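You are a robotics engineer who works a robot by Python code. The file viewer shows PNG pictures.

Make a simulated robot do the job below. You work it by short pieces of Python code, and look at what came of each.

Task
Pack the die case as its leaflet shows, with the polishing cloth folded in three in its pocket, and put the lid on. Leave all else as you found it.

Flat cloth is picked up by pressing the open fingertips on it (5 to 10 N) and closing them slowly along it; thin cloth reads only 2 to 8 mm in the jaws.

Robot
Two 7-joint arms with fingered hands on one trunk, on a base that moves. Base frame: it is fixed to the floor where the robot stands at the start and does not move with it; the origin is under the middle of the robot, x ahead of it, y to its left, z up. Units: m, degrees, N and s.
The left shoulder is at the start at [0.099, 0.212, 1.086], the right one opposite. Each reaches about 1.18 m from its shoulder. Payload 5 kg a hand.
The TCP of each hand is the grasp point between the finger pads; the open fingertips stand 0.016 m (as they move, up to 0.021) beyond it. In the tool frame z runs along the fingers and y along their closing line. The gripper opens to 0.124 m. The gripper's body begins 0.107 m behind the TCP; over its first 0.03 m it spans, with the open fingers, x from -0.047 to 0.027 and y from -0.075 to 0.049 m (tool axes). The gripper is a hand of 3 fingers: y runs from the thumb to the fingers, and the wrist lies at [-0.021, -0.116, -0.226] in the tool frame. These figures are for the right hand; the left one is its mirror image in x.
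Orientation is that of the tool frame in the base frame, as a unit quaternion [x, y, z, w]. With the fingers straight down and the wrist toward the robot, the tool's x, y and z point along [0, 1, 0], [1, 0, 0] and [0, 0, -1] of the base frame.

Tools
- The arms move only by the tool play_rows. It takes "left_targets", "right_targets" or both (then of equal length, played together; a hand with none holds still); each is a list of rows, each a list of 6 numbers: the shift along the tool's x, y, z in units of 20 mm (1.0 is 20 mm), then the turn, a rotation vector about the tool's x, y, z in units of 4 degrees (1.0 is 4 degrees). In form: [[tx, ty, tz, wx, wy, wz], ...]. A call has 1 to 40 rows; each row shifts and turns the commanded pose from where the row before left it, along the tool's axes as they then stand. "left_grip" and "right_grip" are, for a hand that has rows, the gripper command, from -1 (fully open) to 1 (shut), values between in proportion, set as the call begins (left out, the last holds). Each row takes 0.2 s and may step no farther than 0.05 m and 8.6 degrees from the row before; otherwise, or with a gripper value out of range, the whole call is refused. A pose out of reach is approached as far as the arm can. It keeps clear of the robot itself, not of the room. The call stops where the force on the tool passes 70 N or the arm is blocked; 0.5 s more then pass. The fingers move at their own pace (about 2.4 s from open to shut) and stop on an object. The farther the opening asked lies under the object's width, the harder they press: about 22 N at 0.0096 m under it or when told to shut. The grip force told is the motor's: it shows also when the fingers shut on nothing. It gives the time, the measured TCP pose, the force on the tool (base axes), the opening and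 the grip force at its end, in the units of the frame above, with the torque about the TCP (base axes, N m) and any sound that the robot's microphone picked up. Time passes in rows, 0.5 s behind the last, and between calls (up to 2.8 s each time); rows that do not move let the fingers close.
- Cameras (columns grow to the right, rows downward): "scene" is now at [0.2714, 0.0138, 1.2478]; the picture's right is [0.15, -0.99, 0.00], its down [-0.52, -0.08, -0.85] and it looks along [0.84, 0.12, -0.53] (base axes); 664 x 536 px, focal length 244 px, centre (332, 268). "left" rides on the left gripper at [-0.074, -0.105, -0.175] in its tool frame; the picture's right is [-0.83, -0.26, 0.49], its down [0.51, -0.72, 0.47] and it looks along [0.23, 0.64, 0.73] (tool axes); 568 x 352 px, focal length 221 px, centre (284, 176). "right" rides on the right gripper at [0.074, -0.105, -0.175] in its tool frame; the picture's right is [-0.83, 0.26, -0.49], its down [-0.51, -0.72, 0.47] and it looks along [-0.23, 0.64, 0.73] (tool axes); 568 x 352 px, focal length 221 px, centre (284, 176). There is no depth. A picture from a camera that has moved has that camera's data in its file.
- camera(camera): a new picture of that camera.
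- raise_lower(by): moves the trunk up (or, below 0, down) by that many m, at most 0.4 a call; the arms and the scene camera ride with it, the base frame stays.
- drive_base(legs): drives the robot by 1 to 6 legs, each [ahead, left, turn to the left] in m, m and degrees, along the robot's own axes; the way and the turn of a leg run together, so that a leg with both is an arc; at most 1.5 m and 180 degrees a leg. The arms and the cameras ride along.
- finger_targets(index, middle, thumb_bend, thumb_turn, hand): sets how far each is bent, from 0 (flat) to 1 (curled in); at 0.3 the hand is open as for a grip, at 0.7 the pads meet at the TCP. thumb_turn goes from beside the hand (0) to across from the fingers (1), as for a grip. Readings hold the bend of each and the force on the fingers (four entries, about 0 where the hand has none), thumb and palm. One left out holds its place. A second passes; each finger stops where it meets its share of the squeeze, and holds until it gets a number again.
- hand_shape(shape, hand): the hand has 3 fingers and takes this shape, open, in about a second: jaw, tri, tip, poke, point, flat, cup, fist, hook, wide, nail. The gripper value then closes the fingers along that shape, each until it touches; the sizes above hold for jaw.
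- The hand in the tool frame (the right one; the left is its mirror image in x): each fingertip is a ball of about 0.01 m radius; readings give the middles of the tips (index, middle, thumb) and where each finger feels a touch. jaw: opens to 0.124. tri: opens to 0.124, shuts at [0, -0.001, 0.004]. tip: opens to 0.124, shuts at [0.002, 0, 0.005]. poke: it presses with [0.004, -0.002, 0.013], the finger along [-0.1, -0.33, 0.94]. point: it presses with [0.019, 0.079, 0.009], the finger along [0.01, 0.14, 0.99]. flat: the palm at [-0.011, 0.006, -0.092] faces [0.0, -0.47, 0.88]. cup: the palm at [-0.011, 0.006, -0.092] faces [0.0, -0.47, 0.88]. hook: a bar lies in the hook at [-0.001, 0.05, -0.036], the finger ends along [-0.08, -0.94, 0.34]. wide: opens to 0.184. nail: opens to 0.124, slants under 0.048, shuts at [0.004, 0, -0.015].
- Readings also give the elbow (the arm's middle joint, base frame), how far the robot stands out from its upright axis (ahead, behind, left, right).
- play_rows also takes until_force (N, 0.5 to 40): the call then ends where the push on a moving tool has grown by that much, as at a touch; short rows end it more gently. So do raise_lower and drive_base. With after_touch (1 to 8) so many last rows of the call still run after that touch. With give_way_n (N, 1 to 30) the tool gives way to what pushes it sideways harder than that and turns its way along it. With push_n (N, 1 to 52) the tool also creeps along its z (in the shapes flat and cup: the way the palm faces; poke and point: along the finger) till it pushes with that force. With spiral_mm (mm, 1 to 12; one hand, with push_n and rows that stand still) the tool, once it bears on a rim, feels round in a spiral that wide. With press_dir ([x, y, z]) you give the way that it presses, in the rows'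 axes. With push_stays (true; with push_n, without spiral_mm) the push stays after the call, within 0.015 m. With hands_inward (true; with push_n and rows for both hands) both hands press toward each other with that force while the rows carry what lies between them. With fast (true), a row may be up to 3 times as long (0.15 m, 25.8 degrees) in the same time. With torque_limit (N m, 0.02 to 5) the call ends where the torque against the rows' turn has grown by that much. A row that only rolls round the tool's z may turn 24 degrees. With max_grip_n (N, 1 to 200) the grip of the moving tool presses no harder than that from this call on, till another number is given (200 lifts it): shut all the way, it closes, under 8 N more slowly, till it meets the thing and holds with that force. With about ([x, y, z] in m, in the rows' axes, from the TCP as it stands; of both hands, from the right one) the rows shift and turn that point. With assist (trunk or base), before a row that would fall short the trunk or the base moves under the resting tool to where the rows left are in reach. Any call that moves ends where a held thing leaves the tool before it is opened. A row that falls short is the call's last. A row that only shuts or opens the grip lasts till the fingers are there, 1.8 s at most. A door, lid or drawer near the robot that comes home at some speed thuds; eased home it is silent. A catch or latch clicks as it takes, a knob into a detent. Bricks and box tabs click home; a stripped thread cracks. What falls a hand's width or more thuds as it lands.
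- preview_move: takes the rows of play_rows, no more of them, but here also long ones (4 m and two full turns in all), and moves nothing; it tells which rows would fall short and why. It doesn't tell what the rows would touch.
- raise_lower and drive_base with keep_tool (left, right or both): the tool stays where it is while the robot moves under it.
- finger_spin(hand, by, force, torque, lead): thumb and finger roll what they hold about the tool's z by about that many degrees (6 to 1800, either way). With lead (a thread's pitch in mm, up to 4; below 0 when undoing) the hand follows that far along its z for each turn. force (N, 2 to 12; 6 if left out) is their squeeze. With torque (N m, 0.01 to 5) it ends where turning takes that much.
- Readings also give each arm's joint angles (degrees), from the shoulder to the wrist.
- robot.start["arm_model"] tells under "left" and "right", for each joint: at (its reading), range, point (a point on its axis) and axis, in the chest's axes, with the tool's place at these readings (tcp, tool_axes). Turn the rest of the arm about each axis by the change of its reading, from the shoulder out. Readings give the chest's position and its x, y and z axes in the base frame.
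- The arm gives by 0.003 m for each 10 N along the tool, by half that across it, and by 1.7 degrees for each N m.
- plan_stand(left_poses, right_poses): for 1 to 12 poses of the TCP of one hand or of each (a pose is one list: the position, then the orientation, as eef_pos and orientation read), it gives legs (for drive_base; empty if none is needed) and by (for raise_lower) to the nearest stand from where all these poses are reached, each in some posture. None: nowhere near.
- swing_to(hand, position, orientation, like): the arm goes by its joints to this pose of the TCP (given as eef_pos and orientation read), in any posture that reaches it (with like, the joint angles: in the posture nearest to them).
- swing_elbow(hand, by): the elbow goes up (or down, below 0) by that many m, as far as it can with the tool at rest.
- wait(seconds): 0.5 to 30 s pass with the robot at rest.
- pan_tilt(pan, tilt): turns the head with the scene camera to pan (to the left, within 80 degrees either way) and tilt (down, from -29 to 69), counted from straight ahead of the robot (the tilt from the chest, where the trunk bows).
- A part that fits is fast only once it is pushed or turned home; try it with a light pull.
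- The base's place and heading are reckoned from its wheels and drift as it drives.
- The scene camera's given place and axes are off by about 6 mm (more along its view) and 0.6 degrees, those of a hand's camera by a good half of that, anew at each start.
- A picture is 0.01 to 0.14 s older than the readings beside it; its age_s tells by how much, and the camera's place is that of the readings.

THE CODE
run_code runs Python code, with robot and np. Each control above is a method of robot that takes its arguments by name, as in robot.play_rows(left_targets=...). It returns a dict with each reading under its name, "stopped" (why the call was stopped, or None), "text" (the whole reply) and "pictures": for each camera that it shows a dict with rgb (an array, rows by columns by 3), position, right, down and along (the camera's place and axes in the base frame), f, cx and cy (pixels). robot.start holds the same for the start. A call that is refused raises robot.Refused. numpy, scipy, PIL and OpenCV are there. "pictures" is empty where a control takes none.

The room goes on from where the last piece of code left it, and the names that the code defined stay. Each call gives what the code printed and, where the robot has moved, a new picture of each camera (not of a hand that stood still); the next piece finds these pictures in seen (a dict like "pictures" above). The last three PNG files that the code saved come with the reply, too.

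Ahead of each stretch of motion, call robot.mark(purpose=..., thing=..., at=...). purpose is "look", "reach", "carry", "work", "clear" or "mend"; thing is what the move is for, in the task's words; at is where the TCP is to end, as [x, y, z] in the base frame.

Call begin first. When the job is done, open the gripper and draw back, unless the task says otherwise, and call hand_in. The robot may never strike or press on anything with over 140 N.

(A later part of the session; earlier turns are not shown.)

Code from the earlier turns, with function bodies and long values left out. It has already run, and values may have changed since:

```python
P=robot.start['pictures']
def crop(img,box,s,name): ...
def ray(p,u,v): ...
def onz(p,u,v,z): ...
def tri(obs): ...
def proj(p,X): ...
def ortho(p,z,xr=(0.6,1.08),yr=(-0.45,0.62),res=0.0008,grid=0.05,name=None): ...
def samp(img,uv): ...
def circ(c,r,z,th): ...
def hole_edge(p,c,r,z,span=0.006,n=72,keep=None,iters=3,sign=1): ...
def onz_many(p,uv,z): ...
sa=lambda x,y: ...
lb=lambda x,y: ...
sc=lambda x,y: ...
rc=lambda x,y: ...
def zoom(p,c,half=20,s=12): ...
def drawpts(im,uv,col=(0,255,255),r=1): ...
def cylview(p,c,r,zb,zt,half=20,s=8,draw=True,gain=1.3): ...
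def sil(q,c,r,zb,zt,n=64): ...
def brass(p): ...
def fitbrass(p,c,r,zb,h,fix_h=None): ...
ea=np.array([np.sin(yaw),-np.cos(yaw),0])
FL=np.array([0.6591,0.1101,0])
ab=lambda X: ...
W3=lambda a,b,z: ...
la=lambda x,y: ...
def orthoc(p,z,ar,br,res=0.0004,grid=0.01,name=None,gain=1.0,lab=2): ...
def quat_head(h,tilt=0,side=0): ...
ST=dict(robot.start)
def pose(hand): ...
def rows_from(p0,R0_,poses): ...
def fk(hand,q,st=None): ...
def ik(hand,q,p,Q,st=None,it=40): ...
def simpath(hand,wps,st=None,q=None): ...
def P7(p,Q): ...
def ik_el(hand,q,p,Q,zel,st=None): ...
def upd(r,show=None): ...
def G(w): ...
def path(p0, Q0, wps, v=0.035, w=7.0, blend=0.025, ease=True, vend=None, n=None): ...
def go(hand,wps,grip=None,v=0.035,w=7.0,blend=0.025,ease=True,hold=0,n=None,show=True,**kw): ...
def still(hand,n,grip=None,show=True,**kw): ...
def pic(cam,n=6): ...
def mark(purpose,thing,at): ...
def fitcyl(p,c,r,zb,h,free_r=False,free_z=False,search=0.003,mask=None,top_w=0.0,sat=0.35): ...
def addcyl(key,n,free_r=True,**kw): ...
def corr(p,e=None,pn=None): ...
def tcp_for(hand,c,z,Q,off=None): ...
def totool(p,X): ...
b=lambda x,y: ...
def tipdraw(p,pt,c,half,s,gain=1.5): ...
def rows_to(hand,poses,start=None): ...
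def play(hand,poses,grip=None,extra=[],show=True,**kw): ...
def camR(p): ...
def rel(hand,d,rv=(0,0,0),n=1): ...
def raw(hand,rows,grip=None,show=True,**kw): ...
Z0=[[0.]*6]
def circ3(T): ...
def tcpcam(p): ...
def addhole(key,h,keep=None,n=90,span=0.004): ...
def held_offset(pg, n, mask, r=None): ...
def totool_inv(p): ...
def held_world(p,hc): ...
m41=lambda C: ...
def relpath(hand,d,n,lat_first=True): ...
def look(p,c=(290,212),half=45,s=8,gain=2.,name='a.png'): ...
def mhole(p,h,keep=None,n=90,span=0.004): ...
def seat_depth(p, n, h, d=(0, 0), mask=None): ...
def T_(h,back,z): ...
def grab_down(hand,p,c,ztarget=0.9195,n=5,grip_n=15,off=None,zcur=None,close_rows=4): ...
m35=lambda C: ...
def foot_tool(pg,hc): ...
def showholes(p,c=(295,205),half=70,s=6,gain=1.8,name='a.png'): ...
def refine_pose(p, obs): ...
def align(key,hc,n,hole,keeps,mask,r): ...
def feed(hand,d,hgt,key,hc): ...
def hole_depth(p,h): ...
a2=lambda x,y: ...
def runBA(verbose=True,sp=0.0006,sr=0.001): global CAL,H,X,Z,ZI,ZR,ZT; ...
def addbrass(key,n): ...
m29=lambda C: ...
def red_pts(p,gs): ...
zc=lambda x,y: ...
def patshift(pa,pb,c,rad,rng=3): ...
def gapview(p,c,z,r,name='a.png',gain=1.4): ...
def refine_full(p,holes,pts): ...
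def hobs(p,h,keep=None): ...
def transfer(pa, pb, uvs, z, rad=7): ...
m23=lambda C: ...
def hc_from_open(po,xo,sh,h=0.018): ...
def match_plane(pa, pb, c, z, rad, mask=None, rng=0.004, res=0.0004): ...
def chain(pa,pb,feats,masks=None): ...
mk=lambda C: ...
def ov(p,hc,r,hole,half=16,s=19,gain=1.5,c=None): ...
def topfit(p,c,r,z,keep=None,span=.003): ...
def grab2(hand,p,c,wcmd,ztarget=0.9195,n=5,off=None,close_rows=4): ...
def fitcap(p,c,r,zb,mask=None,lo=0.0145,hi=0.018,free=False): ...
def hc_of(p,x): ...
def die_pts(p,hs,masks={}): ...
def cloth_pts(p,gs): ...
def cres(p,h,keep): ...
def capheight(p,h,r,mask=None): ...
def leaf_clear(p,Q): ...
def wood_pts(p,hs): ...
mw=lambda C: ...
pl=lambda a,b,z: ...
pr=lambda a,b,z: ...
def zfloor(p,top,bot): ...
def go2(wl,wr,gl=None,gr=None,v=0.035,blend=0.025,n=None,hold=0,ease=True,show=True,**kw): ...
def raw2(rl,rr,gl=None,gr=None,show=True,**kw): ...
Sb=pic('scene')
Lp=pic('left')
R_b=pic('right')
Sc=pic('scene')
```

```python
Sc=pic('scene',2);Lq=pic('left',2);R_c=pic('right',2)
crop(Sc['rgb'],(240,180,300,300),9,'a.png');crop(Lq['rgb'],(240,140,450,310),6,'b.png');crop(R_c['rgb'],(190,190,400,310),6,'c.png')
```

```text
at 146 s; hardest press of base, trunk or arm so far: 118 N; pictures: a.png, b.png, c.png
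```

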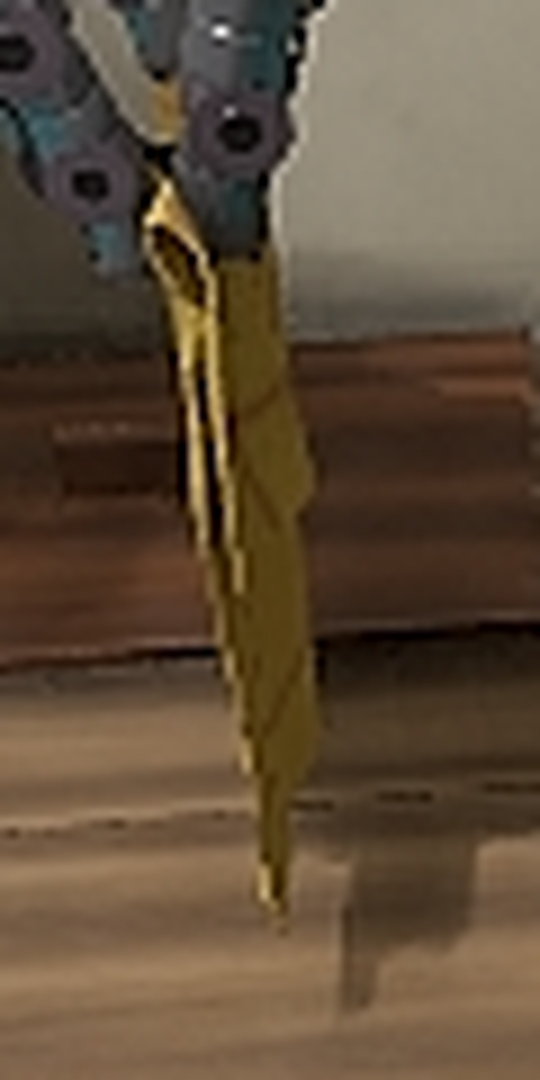

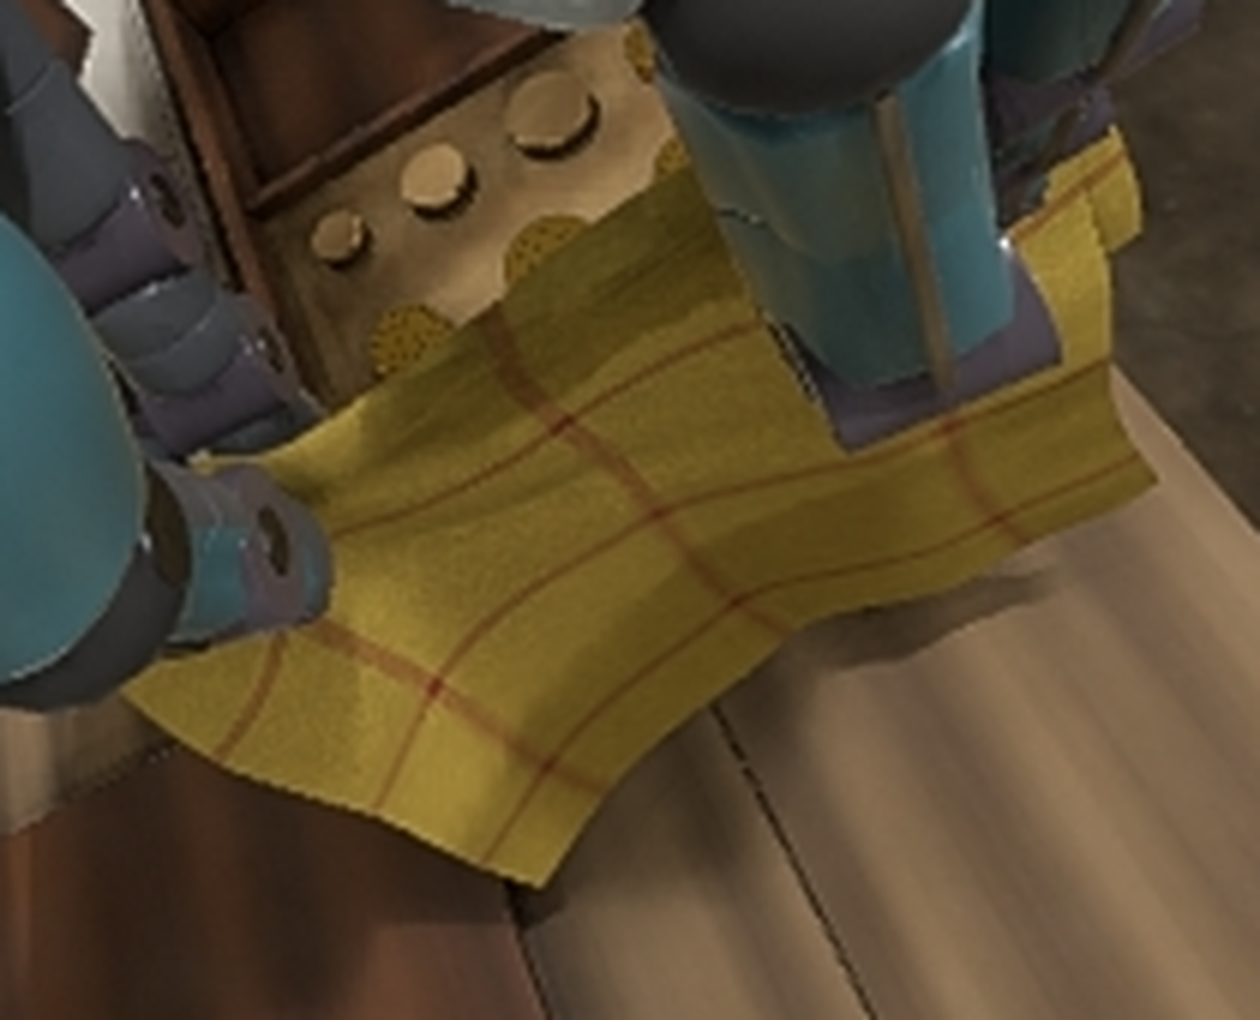

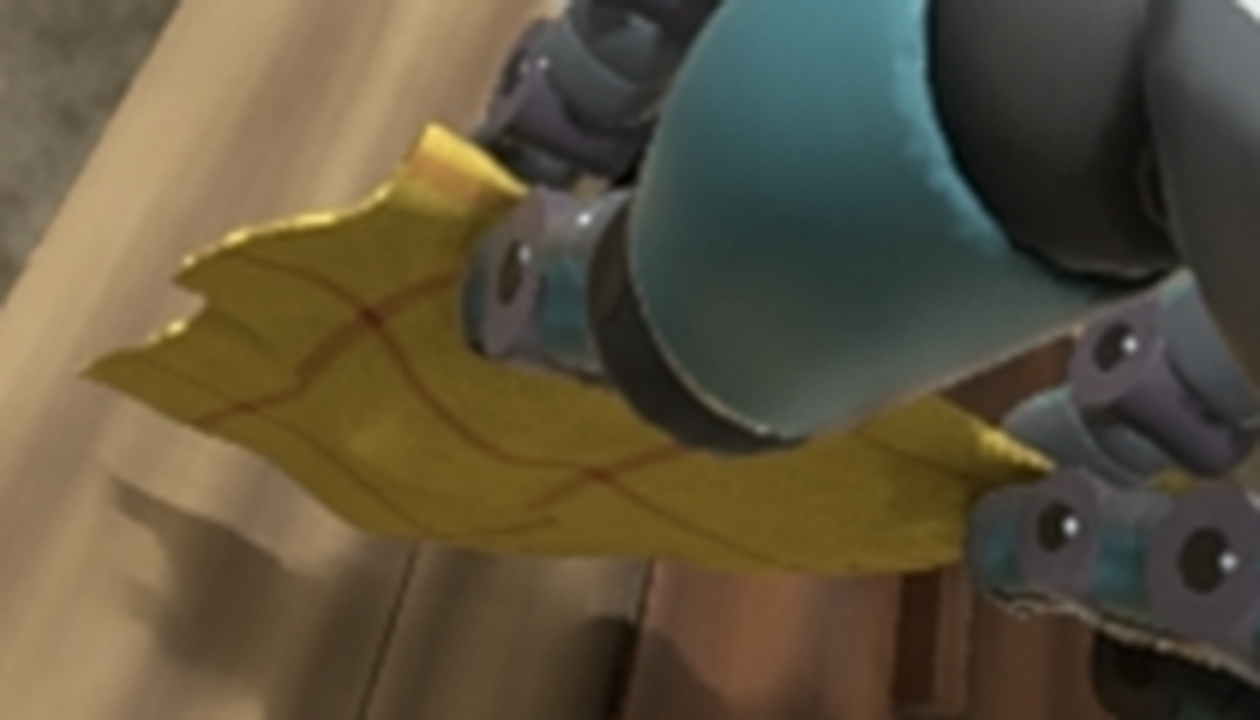

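```python
qs,ql_,qr_=corr(Sc),corr(Lq),corr(R_c)
s_=lambda x,y:(qs,240+x/9,180+y/9);l_=lambda x,y:(ql_,240+x/6,140+y/6);r_=lambda x,y:(qr_,190+x/6,190+y/6)
def T3(nm,*o): Xx,res=tri(list(o));print(nm,ab(Xx),Xx[2],res);return Xx
T3('long near corner',l_(1160,483),r_(78,375),s_(282,925))
T3('long near corner LR',l_(1160,483),r_(78,375))
T3('long far corner',l_(541,888),s_(290,770))
T3('long grid near',l_(997,519),r_(245,407))
T3('short near corner',r_(175,280),s_(242,590))
T3('apex near',r_(432,125),l_(1115,130),s_(163,178))
def onplane(q,u,v,a):
    o,d=ray(q,u,v);t=(a-(o-FL)@ea)/(d@ea);P_=o+d*t;return ab(P_),round(P_[2],4)
for a in(-0.11,-0.10,-0.09):print('far corner on plane',onplane(*l_(541,888),a),'mid',onplane(*l_(790,630),a))
```

```text
long near corner [-0.1096  0.0013] 0.9639 [0.0007 0.0009 0.0006]
long near corner LR [-0.1098  0.001 ] 0.962 [0.0005 0.0005]
long far corner [-0.1247  0.2032] 0.8626 [0.0119 0.0119]
long grid near [-0.1107  0.0384] 0.9928 [0.0011 0.0011]
short near corner [-0.1009 -0.0021] 1.0746 [0.0006 0.0006]
apex near [-0.1112  0.0163] 1.1585 [0.0051 0.0114 0.0122]
far corner on plane (array([-0.11  ,  0.2141]), np.float64(0.8448)) mid (array([-0.11 ,  0.092]), np.float64(0.9839))
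far corner on plane (array([-0.1   ,  0.2284]), np.float64(0.7964)) mid (array([-0.1  ,  0.094]), np.float64(0.9494))
far corner on plane (array([-0.09  ,  0.2426]), np.float64(0.7479)) mid (array([-0.09  ,  0.0959]), np.float64(0.915))
at 146 s; hardest press of base, trunk or arm so far: 118 N; pictures: none, as the robot has not moved
```

```python
BL_,BR_=0.157,0.048
def both(a,z): return pl(a+0.004,BL_,z),pr(a-0.002,BR_,z)
def go_az(pts,v=0.018,blend=0.015,**kw):
    w=[both(a,z) for a,z in pts];return go2([x[0] for x in w],[x[1] for x in w],v=v,blend=blend,**kw)
r=go_az([(0.0,1.155),(0.15,1.15),(0.170,1.135),(0.171,1.118)],v=0.02,hold=2)
def look3(box=(330,170,440,300),s=8,lb=(200,120,480,352),rb=(150,150,430,352)):
    global Sx,Lx,Rx_
    Sx=pic('scene',2);Lx=pic('left',2);Rx_=pic('right',2)
    crop(Sx['rgb'],box,s,'a.png');crop(np.clip(Lx['rgb']*1.4,0,255).astype(np.uint8),lb,4,'b.png');crop(np.clip(Rx_['rgb']*1.4,0,255).astype(np.uint8),rb,4,'c.png')
look3()
```

```text
left t 150.2 pos [ 0.8576 -0.0162  1.1153] ab [0.1745 0.1578] head -74.7 z [ 0.006 -0.001 -1.   ] F [-0.6, -0.7, -0.6] M [0.0, -0.02, 0.02] w 0.0 gf 10.1
   q [117.3, 24.4, -69.8, 71.9, 99.4, -74.9, -28.4] elbow [0.5273, 0.3761, 1.2106] ff [0.1, 0.0, 0.0, 0.0, 0.1, 0.0] tips [[-0.0079, 0.0041, 0.0051], [0.0149, 0.0002, 0.004], [-0.0008, -0.0141, 0.0049]]
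    ['left_mean force: [0.03, 0.14, -0.38]', 'right_mean force: [0.11, -0.13, -0.12]', "left joints allow a turn about the tool's z of: [70.0, -80.0]", "right joints allow a turn about the tool's z of: [170.0, -80.0]", 'hardest press of base, trunk or arm so far: 118 N', 'stops so far: 1']
right t 150.2 pos [ 0.7517 -0.0387  1.1176] ab [0.168  0.0498] head 105.7 z [ 0.  0. -1.] F [0.6, 0.1, -0.1] M [0.02, 0.0, 0.02] w 0.0 gf 9.9
   q [120.3, 33.1, -75.6, 82.3, 119.3, -83.5, -54.3] elbow [0.4968, -0.4467, 1.2307] ff [0.1, 0.1, 0.0, 0.1, 0.0, 0.1] tips [[0.01, 0.0057, 0.0063], [-0.0153, 0.0025, 0.0049], [0.0002, -0.011, 0.004]]
    ['']
at 150 s; hardest press of base, trunk or arm so far: 118 N; pictures: scene, right, left, a.png, b.png, c.png
```

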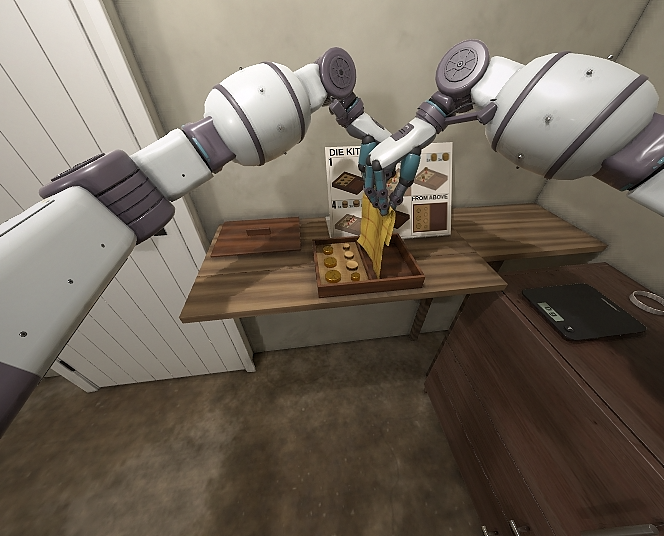

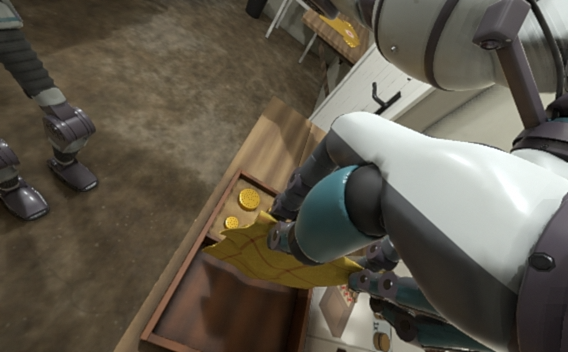

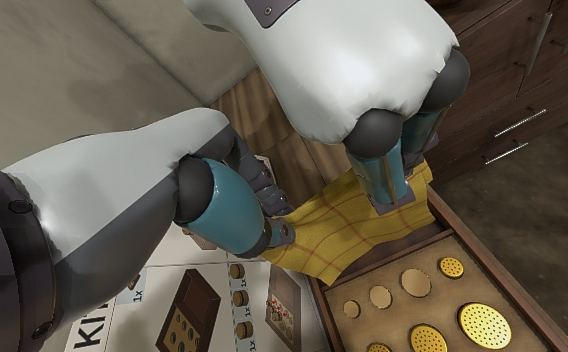

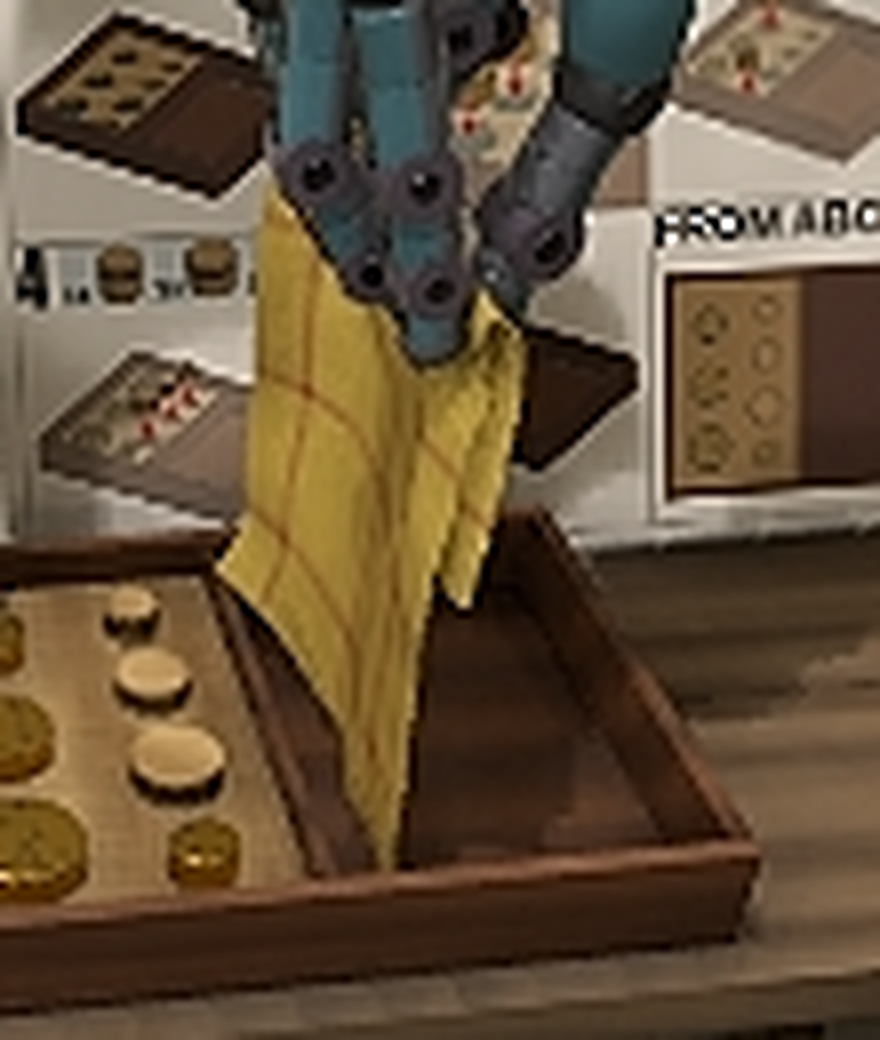

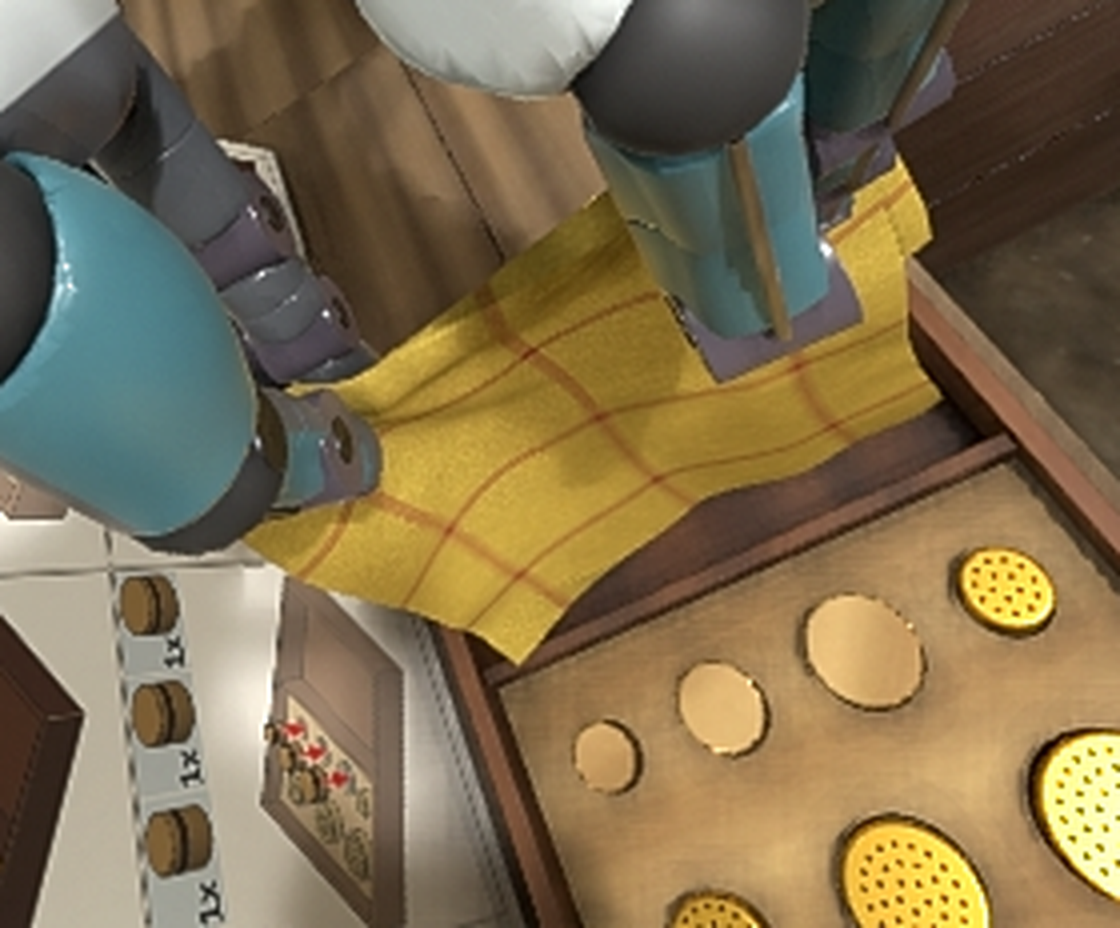

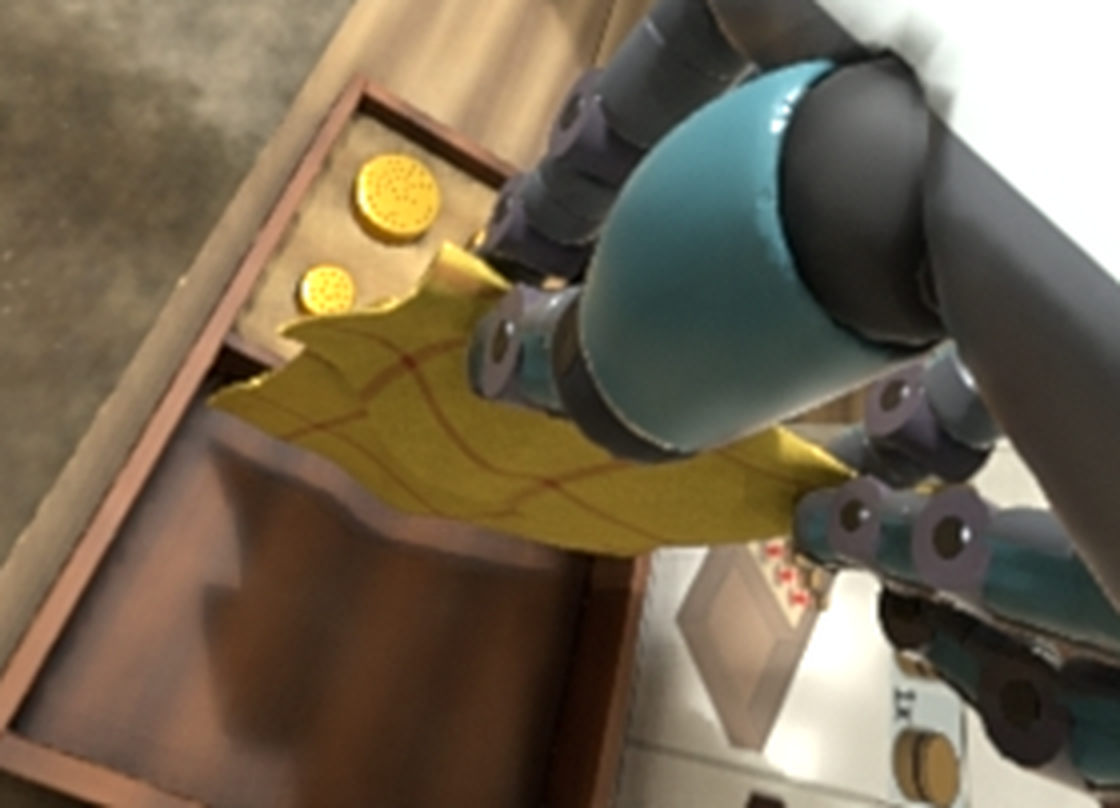

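```python
import inspect
print(pose('left')[0], pose('right')[0])
look3()
```

```text
[ 0.8576 -0.0162  1.1153] [ 0.7517 -0.0387  1.1176]
at 150 s; hardest press of base, trunk or arm so far: 118 N; pictures: a.png, b.png, c.png
```

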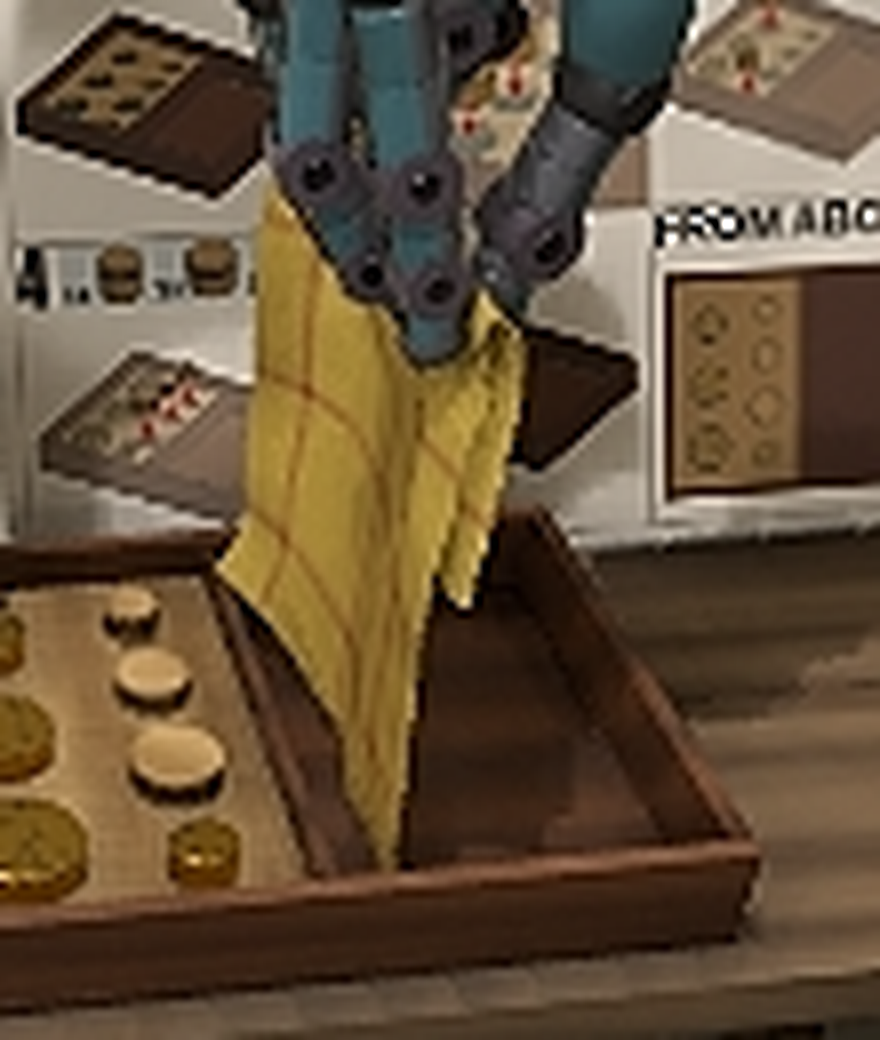

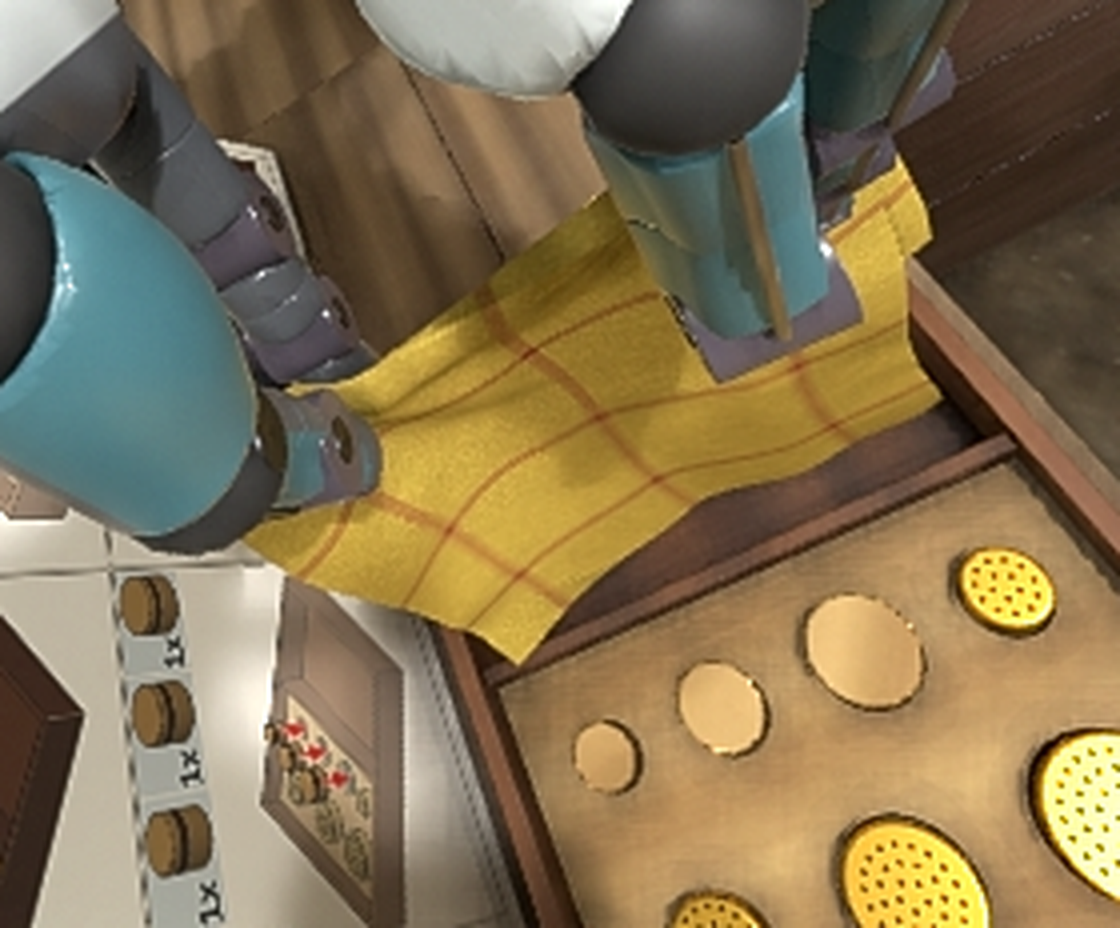

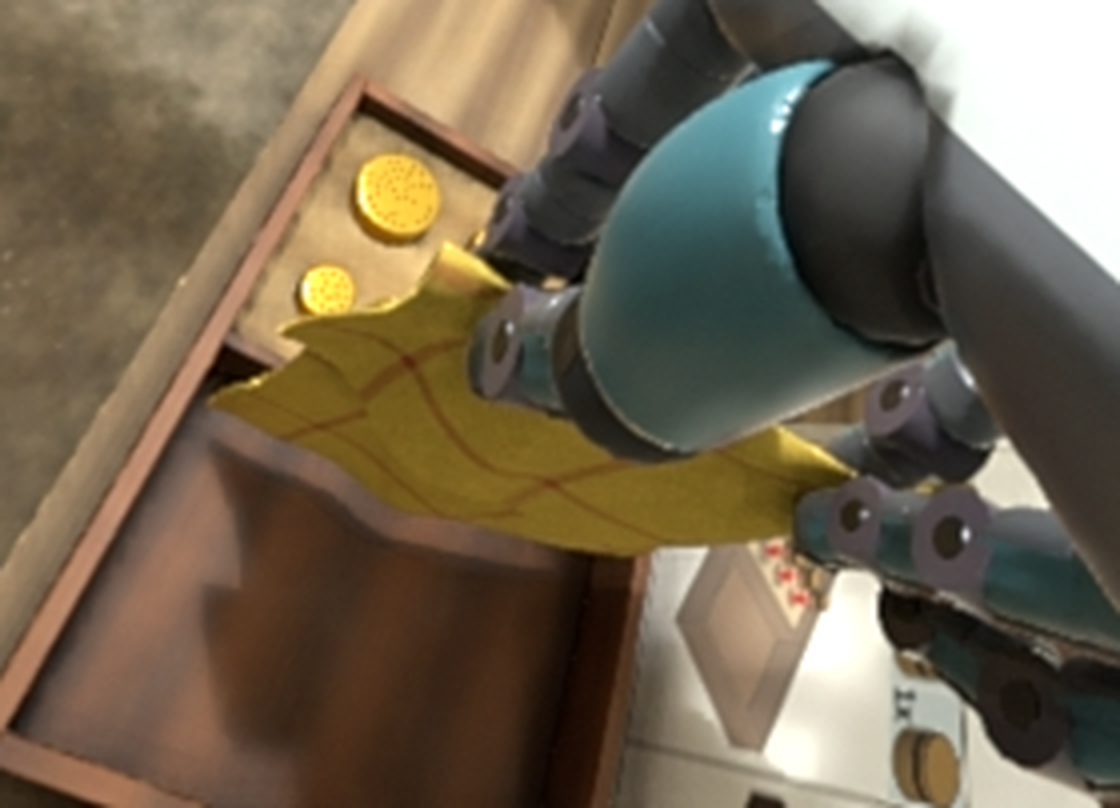

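```python
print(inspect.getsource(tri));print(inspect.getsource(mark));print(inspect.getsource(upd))
P=tri([(corr(Sx),(357.25,241)),(corr(Lx),(329.5,285.5))])
print(P)
try: print(ab(P[0]) , P[0][2])
except Exception as e: print(ab(P),P[2])
```

```text
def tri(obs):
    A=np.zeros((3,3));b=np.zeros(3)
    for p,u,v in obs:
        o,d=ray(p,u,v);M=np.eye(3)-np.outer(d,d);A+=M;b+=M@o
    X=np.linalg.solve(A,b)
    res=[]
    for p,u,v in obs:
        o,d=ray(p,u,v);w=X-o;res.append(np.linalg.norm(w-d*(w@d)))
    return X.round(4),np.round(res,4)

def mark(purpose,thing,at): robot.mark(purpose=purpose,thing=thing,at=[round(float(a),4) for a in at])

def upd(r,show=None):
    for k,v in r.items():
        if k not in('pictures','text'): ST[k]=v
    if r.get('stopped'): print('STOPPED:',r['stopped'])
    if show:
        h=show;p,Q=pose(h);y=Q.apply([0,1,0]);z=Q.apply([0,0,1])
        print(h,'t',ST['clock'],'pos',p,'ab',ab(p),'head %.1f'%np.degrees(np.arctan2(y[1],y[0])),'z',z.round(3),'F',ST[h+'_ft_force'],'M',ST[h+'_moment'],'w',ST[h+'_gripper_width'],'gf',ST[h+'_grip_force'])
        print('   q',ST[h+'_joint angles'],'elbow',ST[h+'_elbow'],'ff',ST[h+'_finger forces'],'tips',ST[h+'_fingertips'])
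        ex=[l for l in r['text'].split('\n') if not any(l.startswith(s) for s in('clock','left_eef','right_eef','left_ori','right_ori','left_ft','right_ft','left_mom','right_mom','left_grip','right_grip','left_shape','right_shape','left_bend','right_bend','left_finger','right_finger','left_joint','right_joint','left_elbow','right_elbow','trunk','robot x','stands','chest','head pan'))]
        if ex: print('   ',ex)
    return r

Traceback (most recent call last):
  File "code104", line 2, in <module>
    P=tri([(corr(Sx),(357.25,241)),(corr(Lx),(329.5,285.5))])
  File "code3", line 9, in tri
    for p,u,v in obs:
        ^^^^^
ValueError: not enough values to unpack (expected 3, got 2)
at 150 s; hardest press of base, trunk or arm so far: 118 N; pictures: none, as the robot has not moved
```

```python
P,res=tri([(corr(Sx),357.25,241),(corr(Lx),329.5,285.5)])
print(ab(P),P[2],res)
# near bottom corner: right pic (208,402)/4+(150,150); left pic (942,400)/4+(200,120)
P,res=tri([(corr(Rx_),150+208/4,150+402/4),(corr(Lx),200+942/4,120+400/4)])
print(ab(P),P[2],res)
```

```text
[0.1408 0.1856] 0.94 [0.0004 0.0004]
[0.1629 0.0084] 0.926 [0.0009 0.0009]
at 150 s; hardest press of base, trunk or arm so far: 118 N; pictures: none, as the robot has not moved
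```

```python
mark('work','polishing cloth',W3(0.185,0.157,1.108))
go_az([(0.180,1.116),(0.183,1.108)],v=0.012,blend=0.004)
look3()
```

```text
left t 151.4 pos [ 0.8584 -0.0284  1.1089] ab [0.1865 0.1554] head -74.7 z [-0.006  0.011 -1.   ] F [-1.6, 1.0, -0.4] M [-0.02, -0.01, 0.01] w 0.0 gf 10.6
   q [117.2, 22.9, -70.1, 70.6, 98.9, -75.0, -28.2] elbow [0.5315, 0.3653, 1.21] ff [0.1, 0.0, 0.1, 0.0, 0.0, 0.0] tips [[-0.0079, 0.0041, 0.0051], [0.0149, 0.0002, 0.004], [-0.0008, -0.0141, 0.0049]]
    ["left joints allow a turn about the tool's z of: [70.0, -70.0]", "right joints allow a turn about the tool's z of: [170.0, -80.0]", 'hardest press of base, trunk or arm so far: 118 N', 'stops so far: 1']
right t 151.4 pos [ 0.7535 -0.0511  1.1079] ab [0.1805 0.0482] head 105.3 z [-0.001  0.008 -1.   ] F [0.6, 0.4, 0.4] M [-0.02, -0.01, 0.0] w 0.0 gf 9.9
   q [119.1, 34.5, -75.1, 82.6, 119.0, -83.3, -55.1] elbow [0.4895, -0.4541, 1.2205] ff [0.0, 0.0, 0.0, 0.0, 0.0, 0.1] tips [[0.01, 0.0057, 0.0063], [-0.0153, 0.0025, 0.0049], [0.0002, -0.011, 0.004]]
    ['']
at 152 s; hardest press of base, trunk or arm so far: 118 N; pictures: scene, right, left, a.png, b.png, c.png
```

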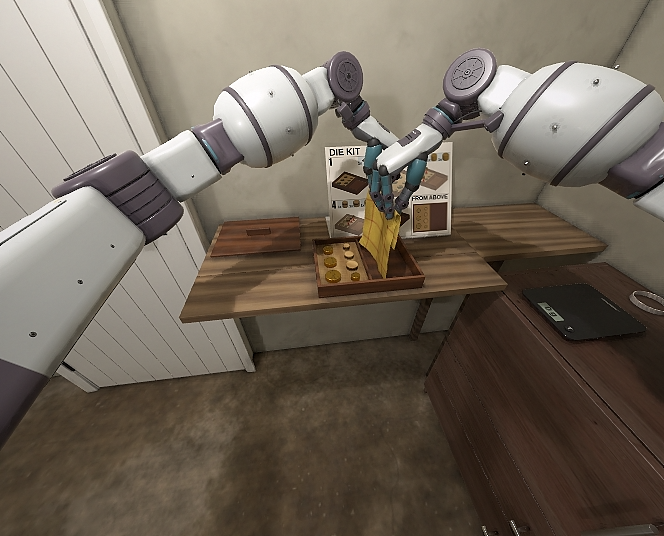

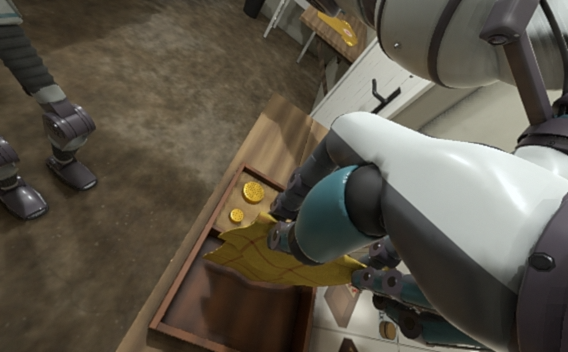

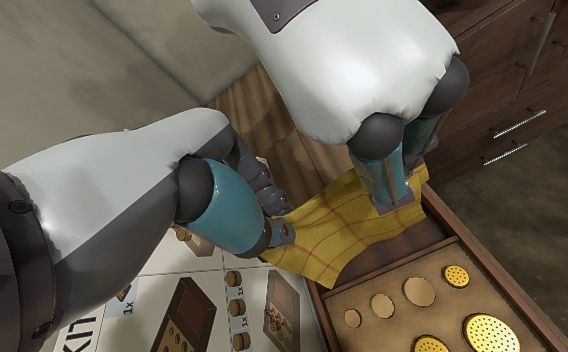

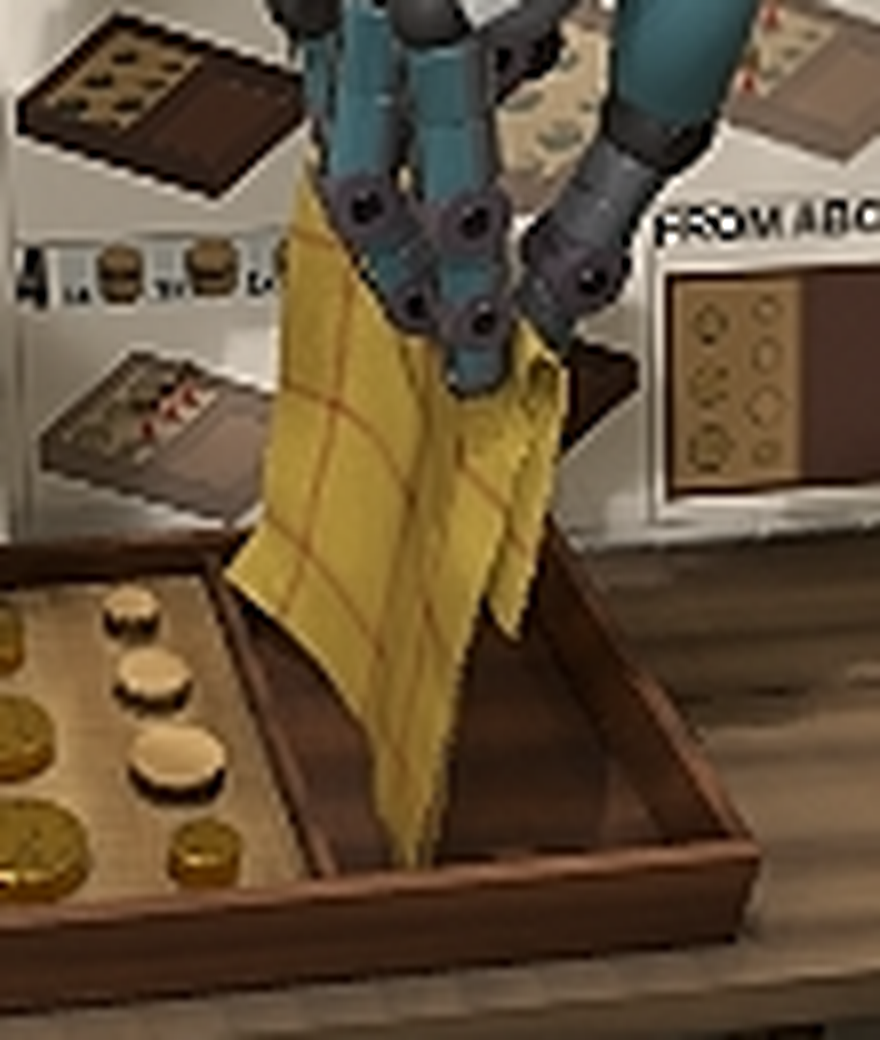

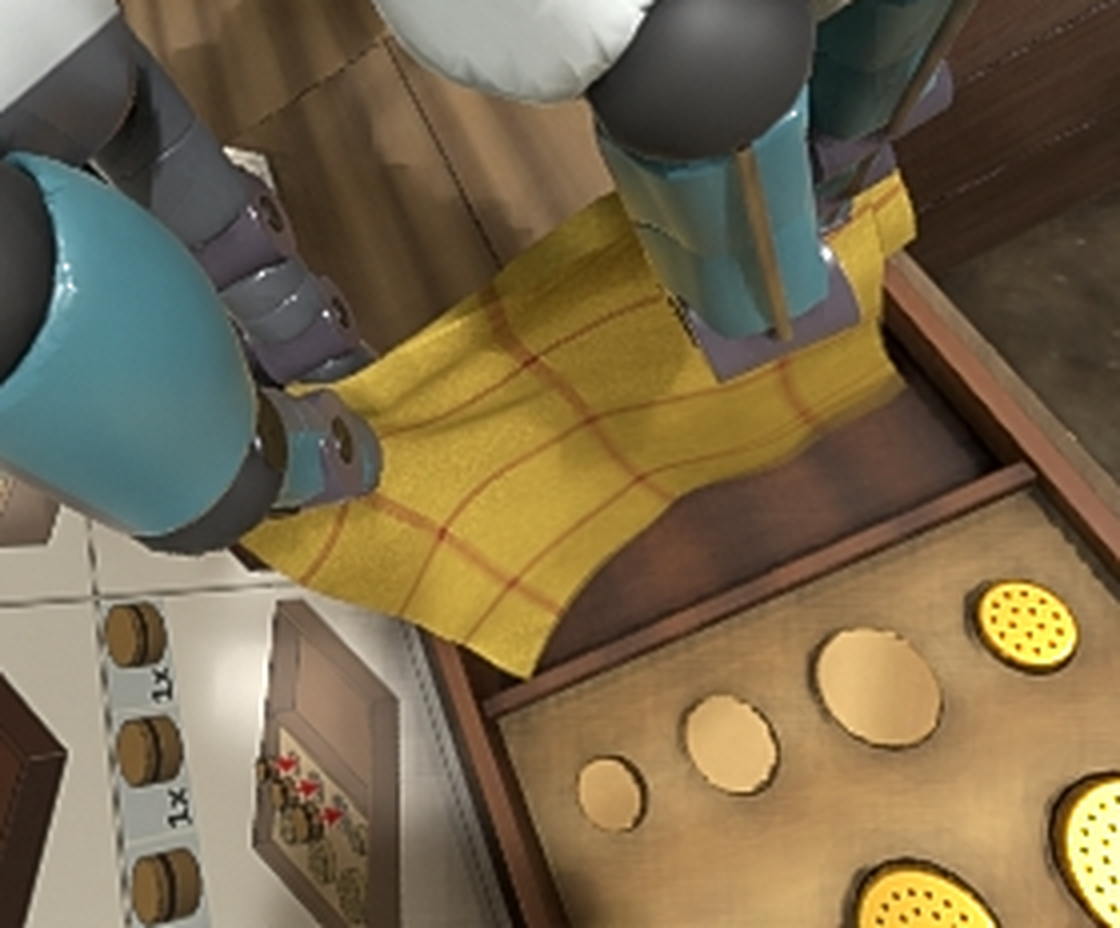

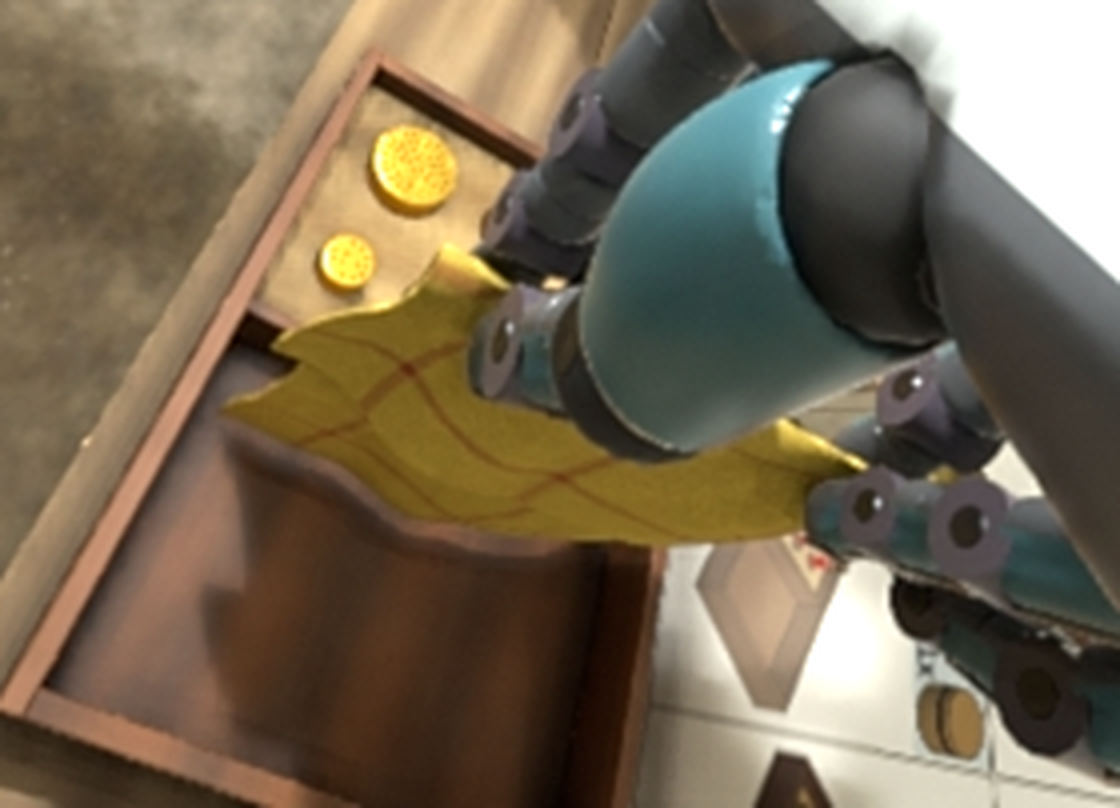

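```python
P,res=tri([(corr(Sx),330+225/8,170+577/8),(corr(Lx),200+530/4,120+678/4)]);print(ab(P),P[2],res)
P,res=tri([(corr(Rx_),150+220/4,150+410/4),(corr(Lx),200+906/4,120+386/4)]);print(ab(P),P[2],res)
P,res=tri([(corr(Sx),330+282/8,170+622/8),(corr(Lx),200+566/4,120+612/4)]);print(ab(P),P[2],res)
P,res=tri([(corr(Sx),330+368/8,170+722/8),(corr(Lx),200+678/4,120+497/4)]);print(ab(P),P[2],res)
```

```text
[0.1443 0.1821] 0.9378 [0.0005 0.0005]
[0.1803 0.0148] 0.93 [0.0024 0.0024]
[0.1623 0.162 ] 0.9284 [0.0005 0.0005]
[0.1829 0.1054] 0.9214 [0.0006 0.0006]
at 152 s; hardest press of base, trunk or arm so far: 118 N; pictures: none, as the robot has not moved
```

```python
go_az([(0.190,1.107)],v=0.01,blend=0.004)
look3()
```

```text
left t 153.4 pos [ 0.8628 -0.0366  1.1061] ab [0.1955 0.1574] head -74.6 z [ 0.001 -0.008 -1.   ] F [-0.9, -0.1, 0.0] M [0.04, -0.03, -0.01] w 0.0 gf 9.8
   q [116.7, 22.4, -69.8, 70.2, 98.7, -74.1, -28.6] elbow [0.5323, 0.3636, 1.204] ff [0.0, 0.1, 0.0, 0.0, 0.0, 0.0] tips [[-0.0079, 0.0041, 0.0051], [0.0149, 0.0002, 0.004], [-0.0008, -0.0141, 0.0049]]
    ["left joints allow a turn about the tool's z of: [60.0, -70.0]", "right joints allow a turn about the tool's z of: [170.0, -80.0]", 'hardest press of base, trunk or arm so far: 118 N', 'stops so far: 1']
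right t 153.4 pos [ 0.7542 -0.0598  1.1065] ab [0.1891 0.0466] head 105.3 z [-0.002 -0.    -1.   ] F [2.1, 0.2, 0.2] M [0.02, 0.03, 0.02] w 0.0 gf 10.3
   q [119.1, 34.7, -75.1, 82.3, 118.8, -83.9, -55.5] elbow [0.4877, -0.4574, 1.2224] ff [0.0, 0.1, 0.0, 0.0, 0.0, 0.0] tips [[0.01, 0.0057, 0.0063], [-0.0153, 0.0025, 0.0049], [0.0002, -0.011, 0.004]]
    ['']
at 154 s; hardest press of base, trunk or arm so far: 118 N; pictures: scene, right, left, a.png, b.png, c.png
```

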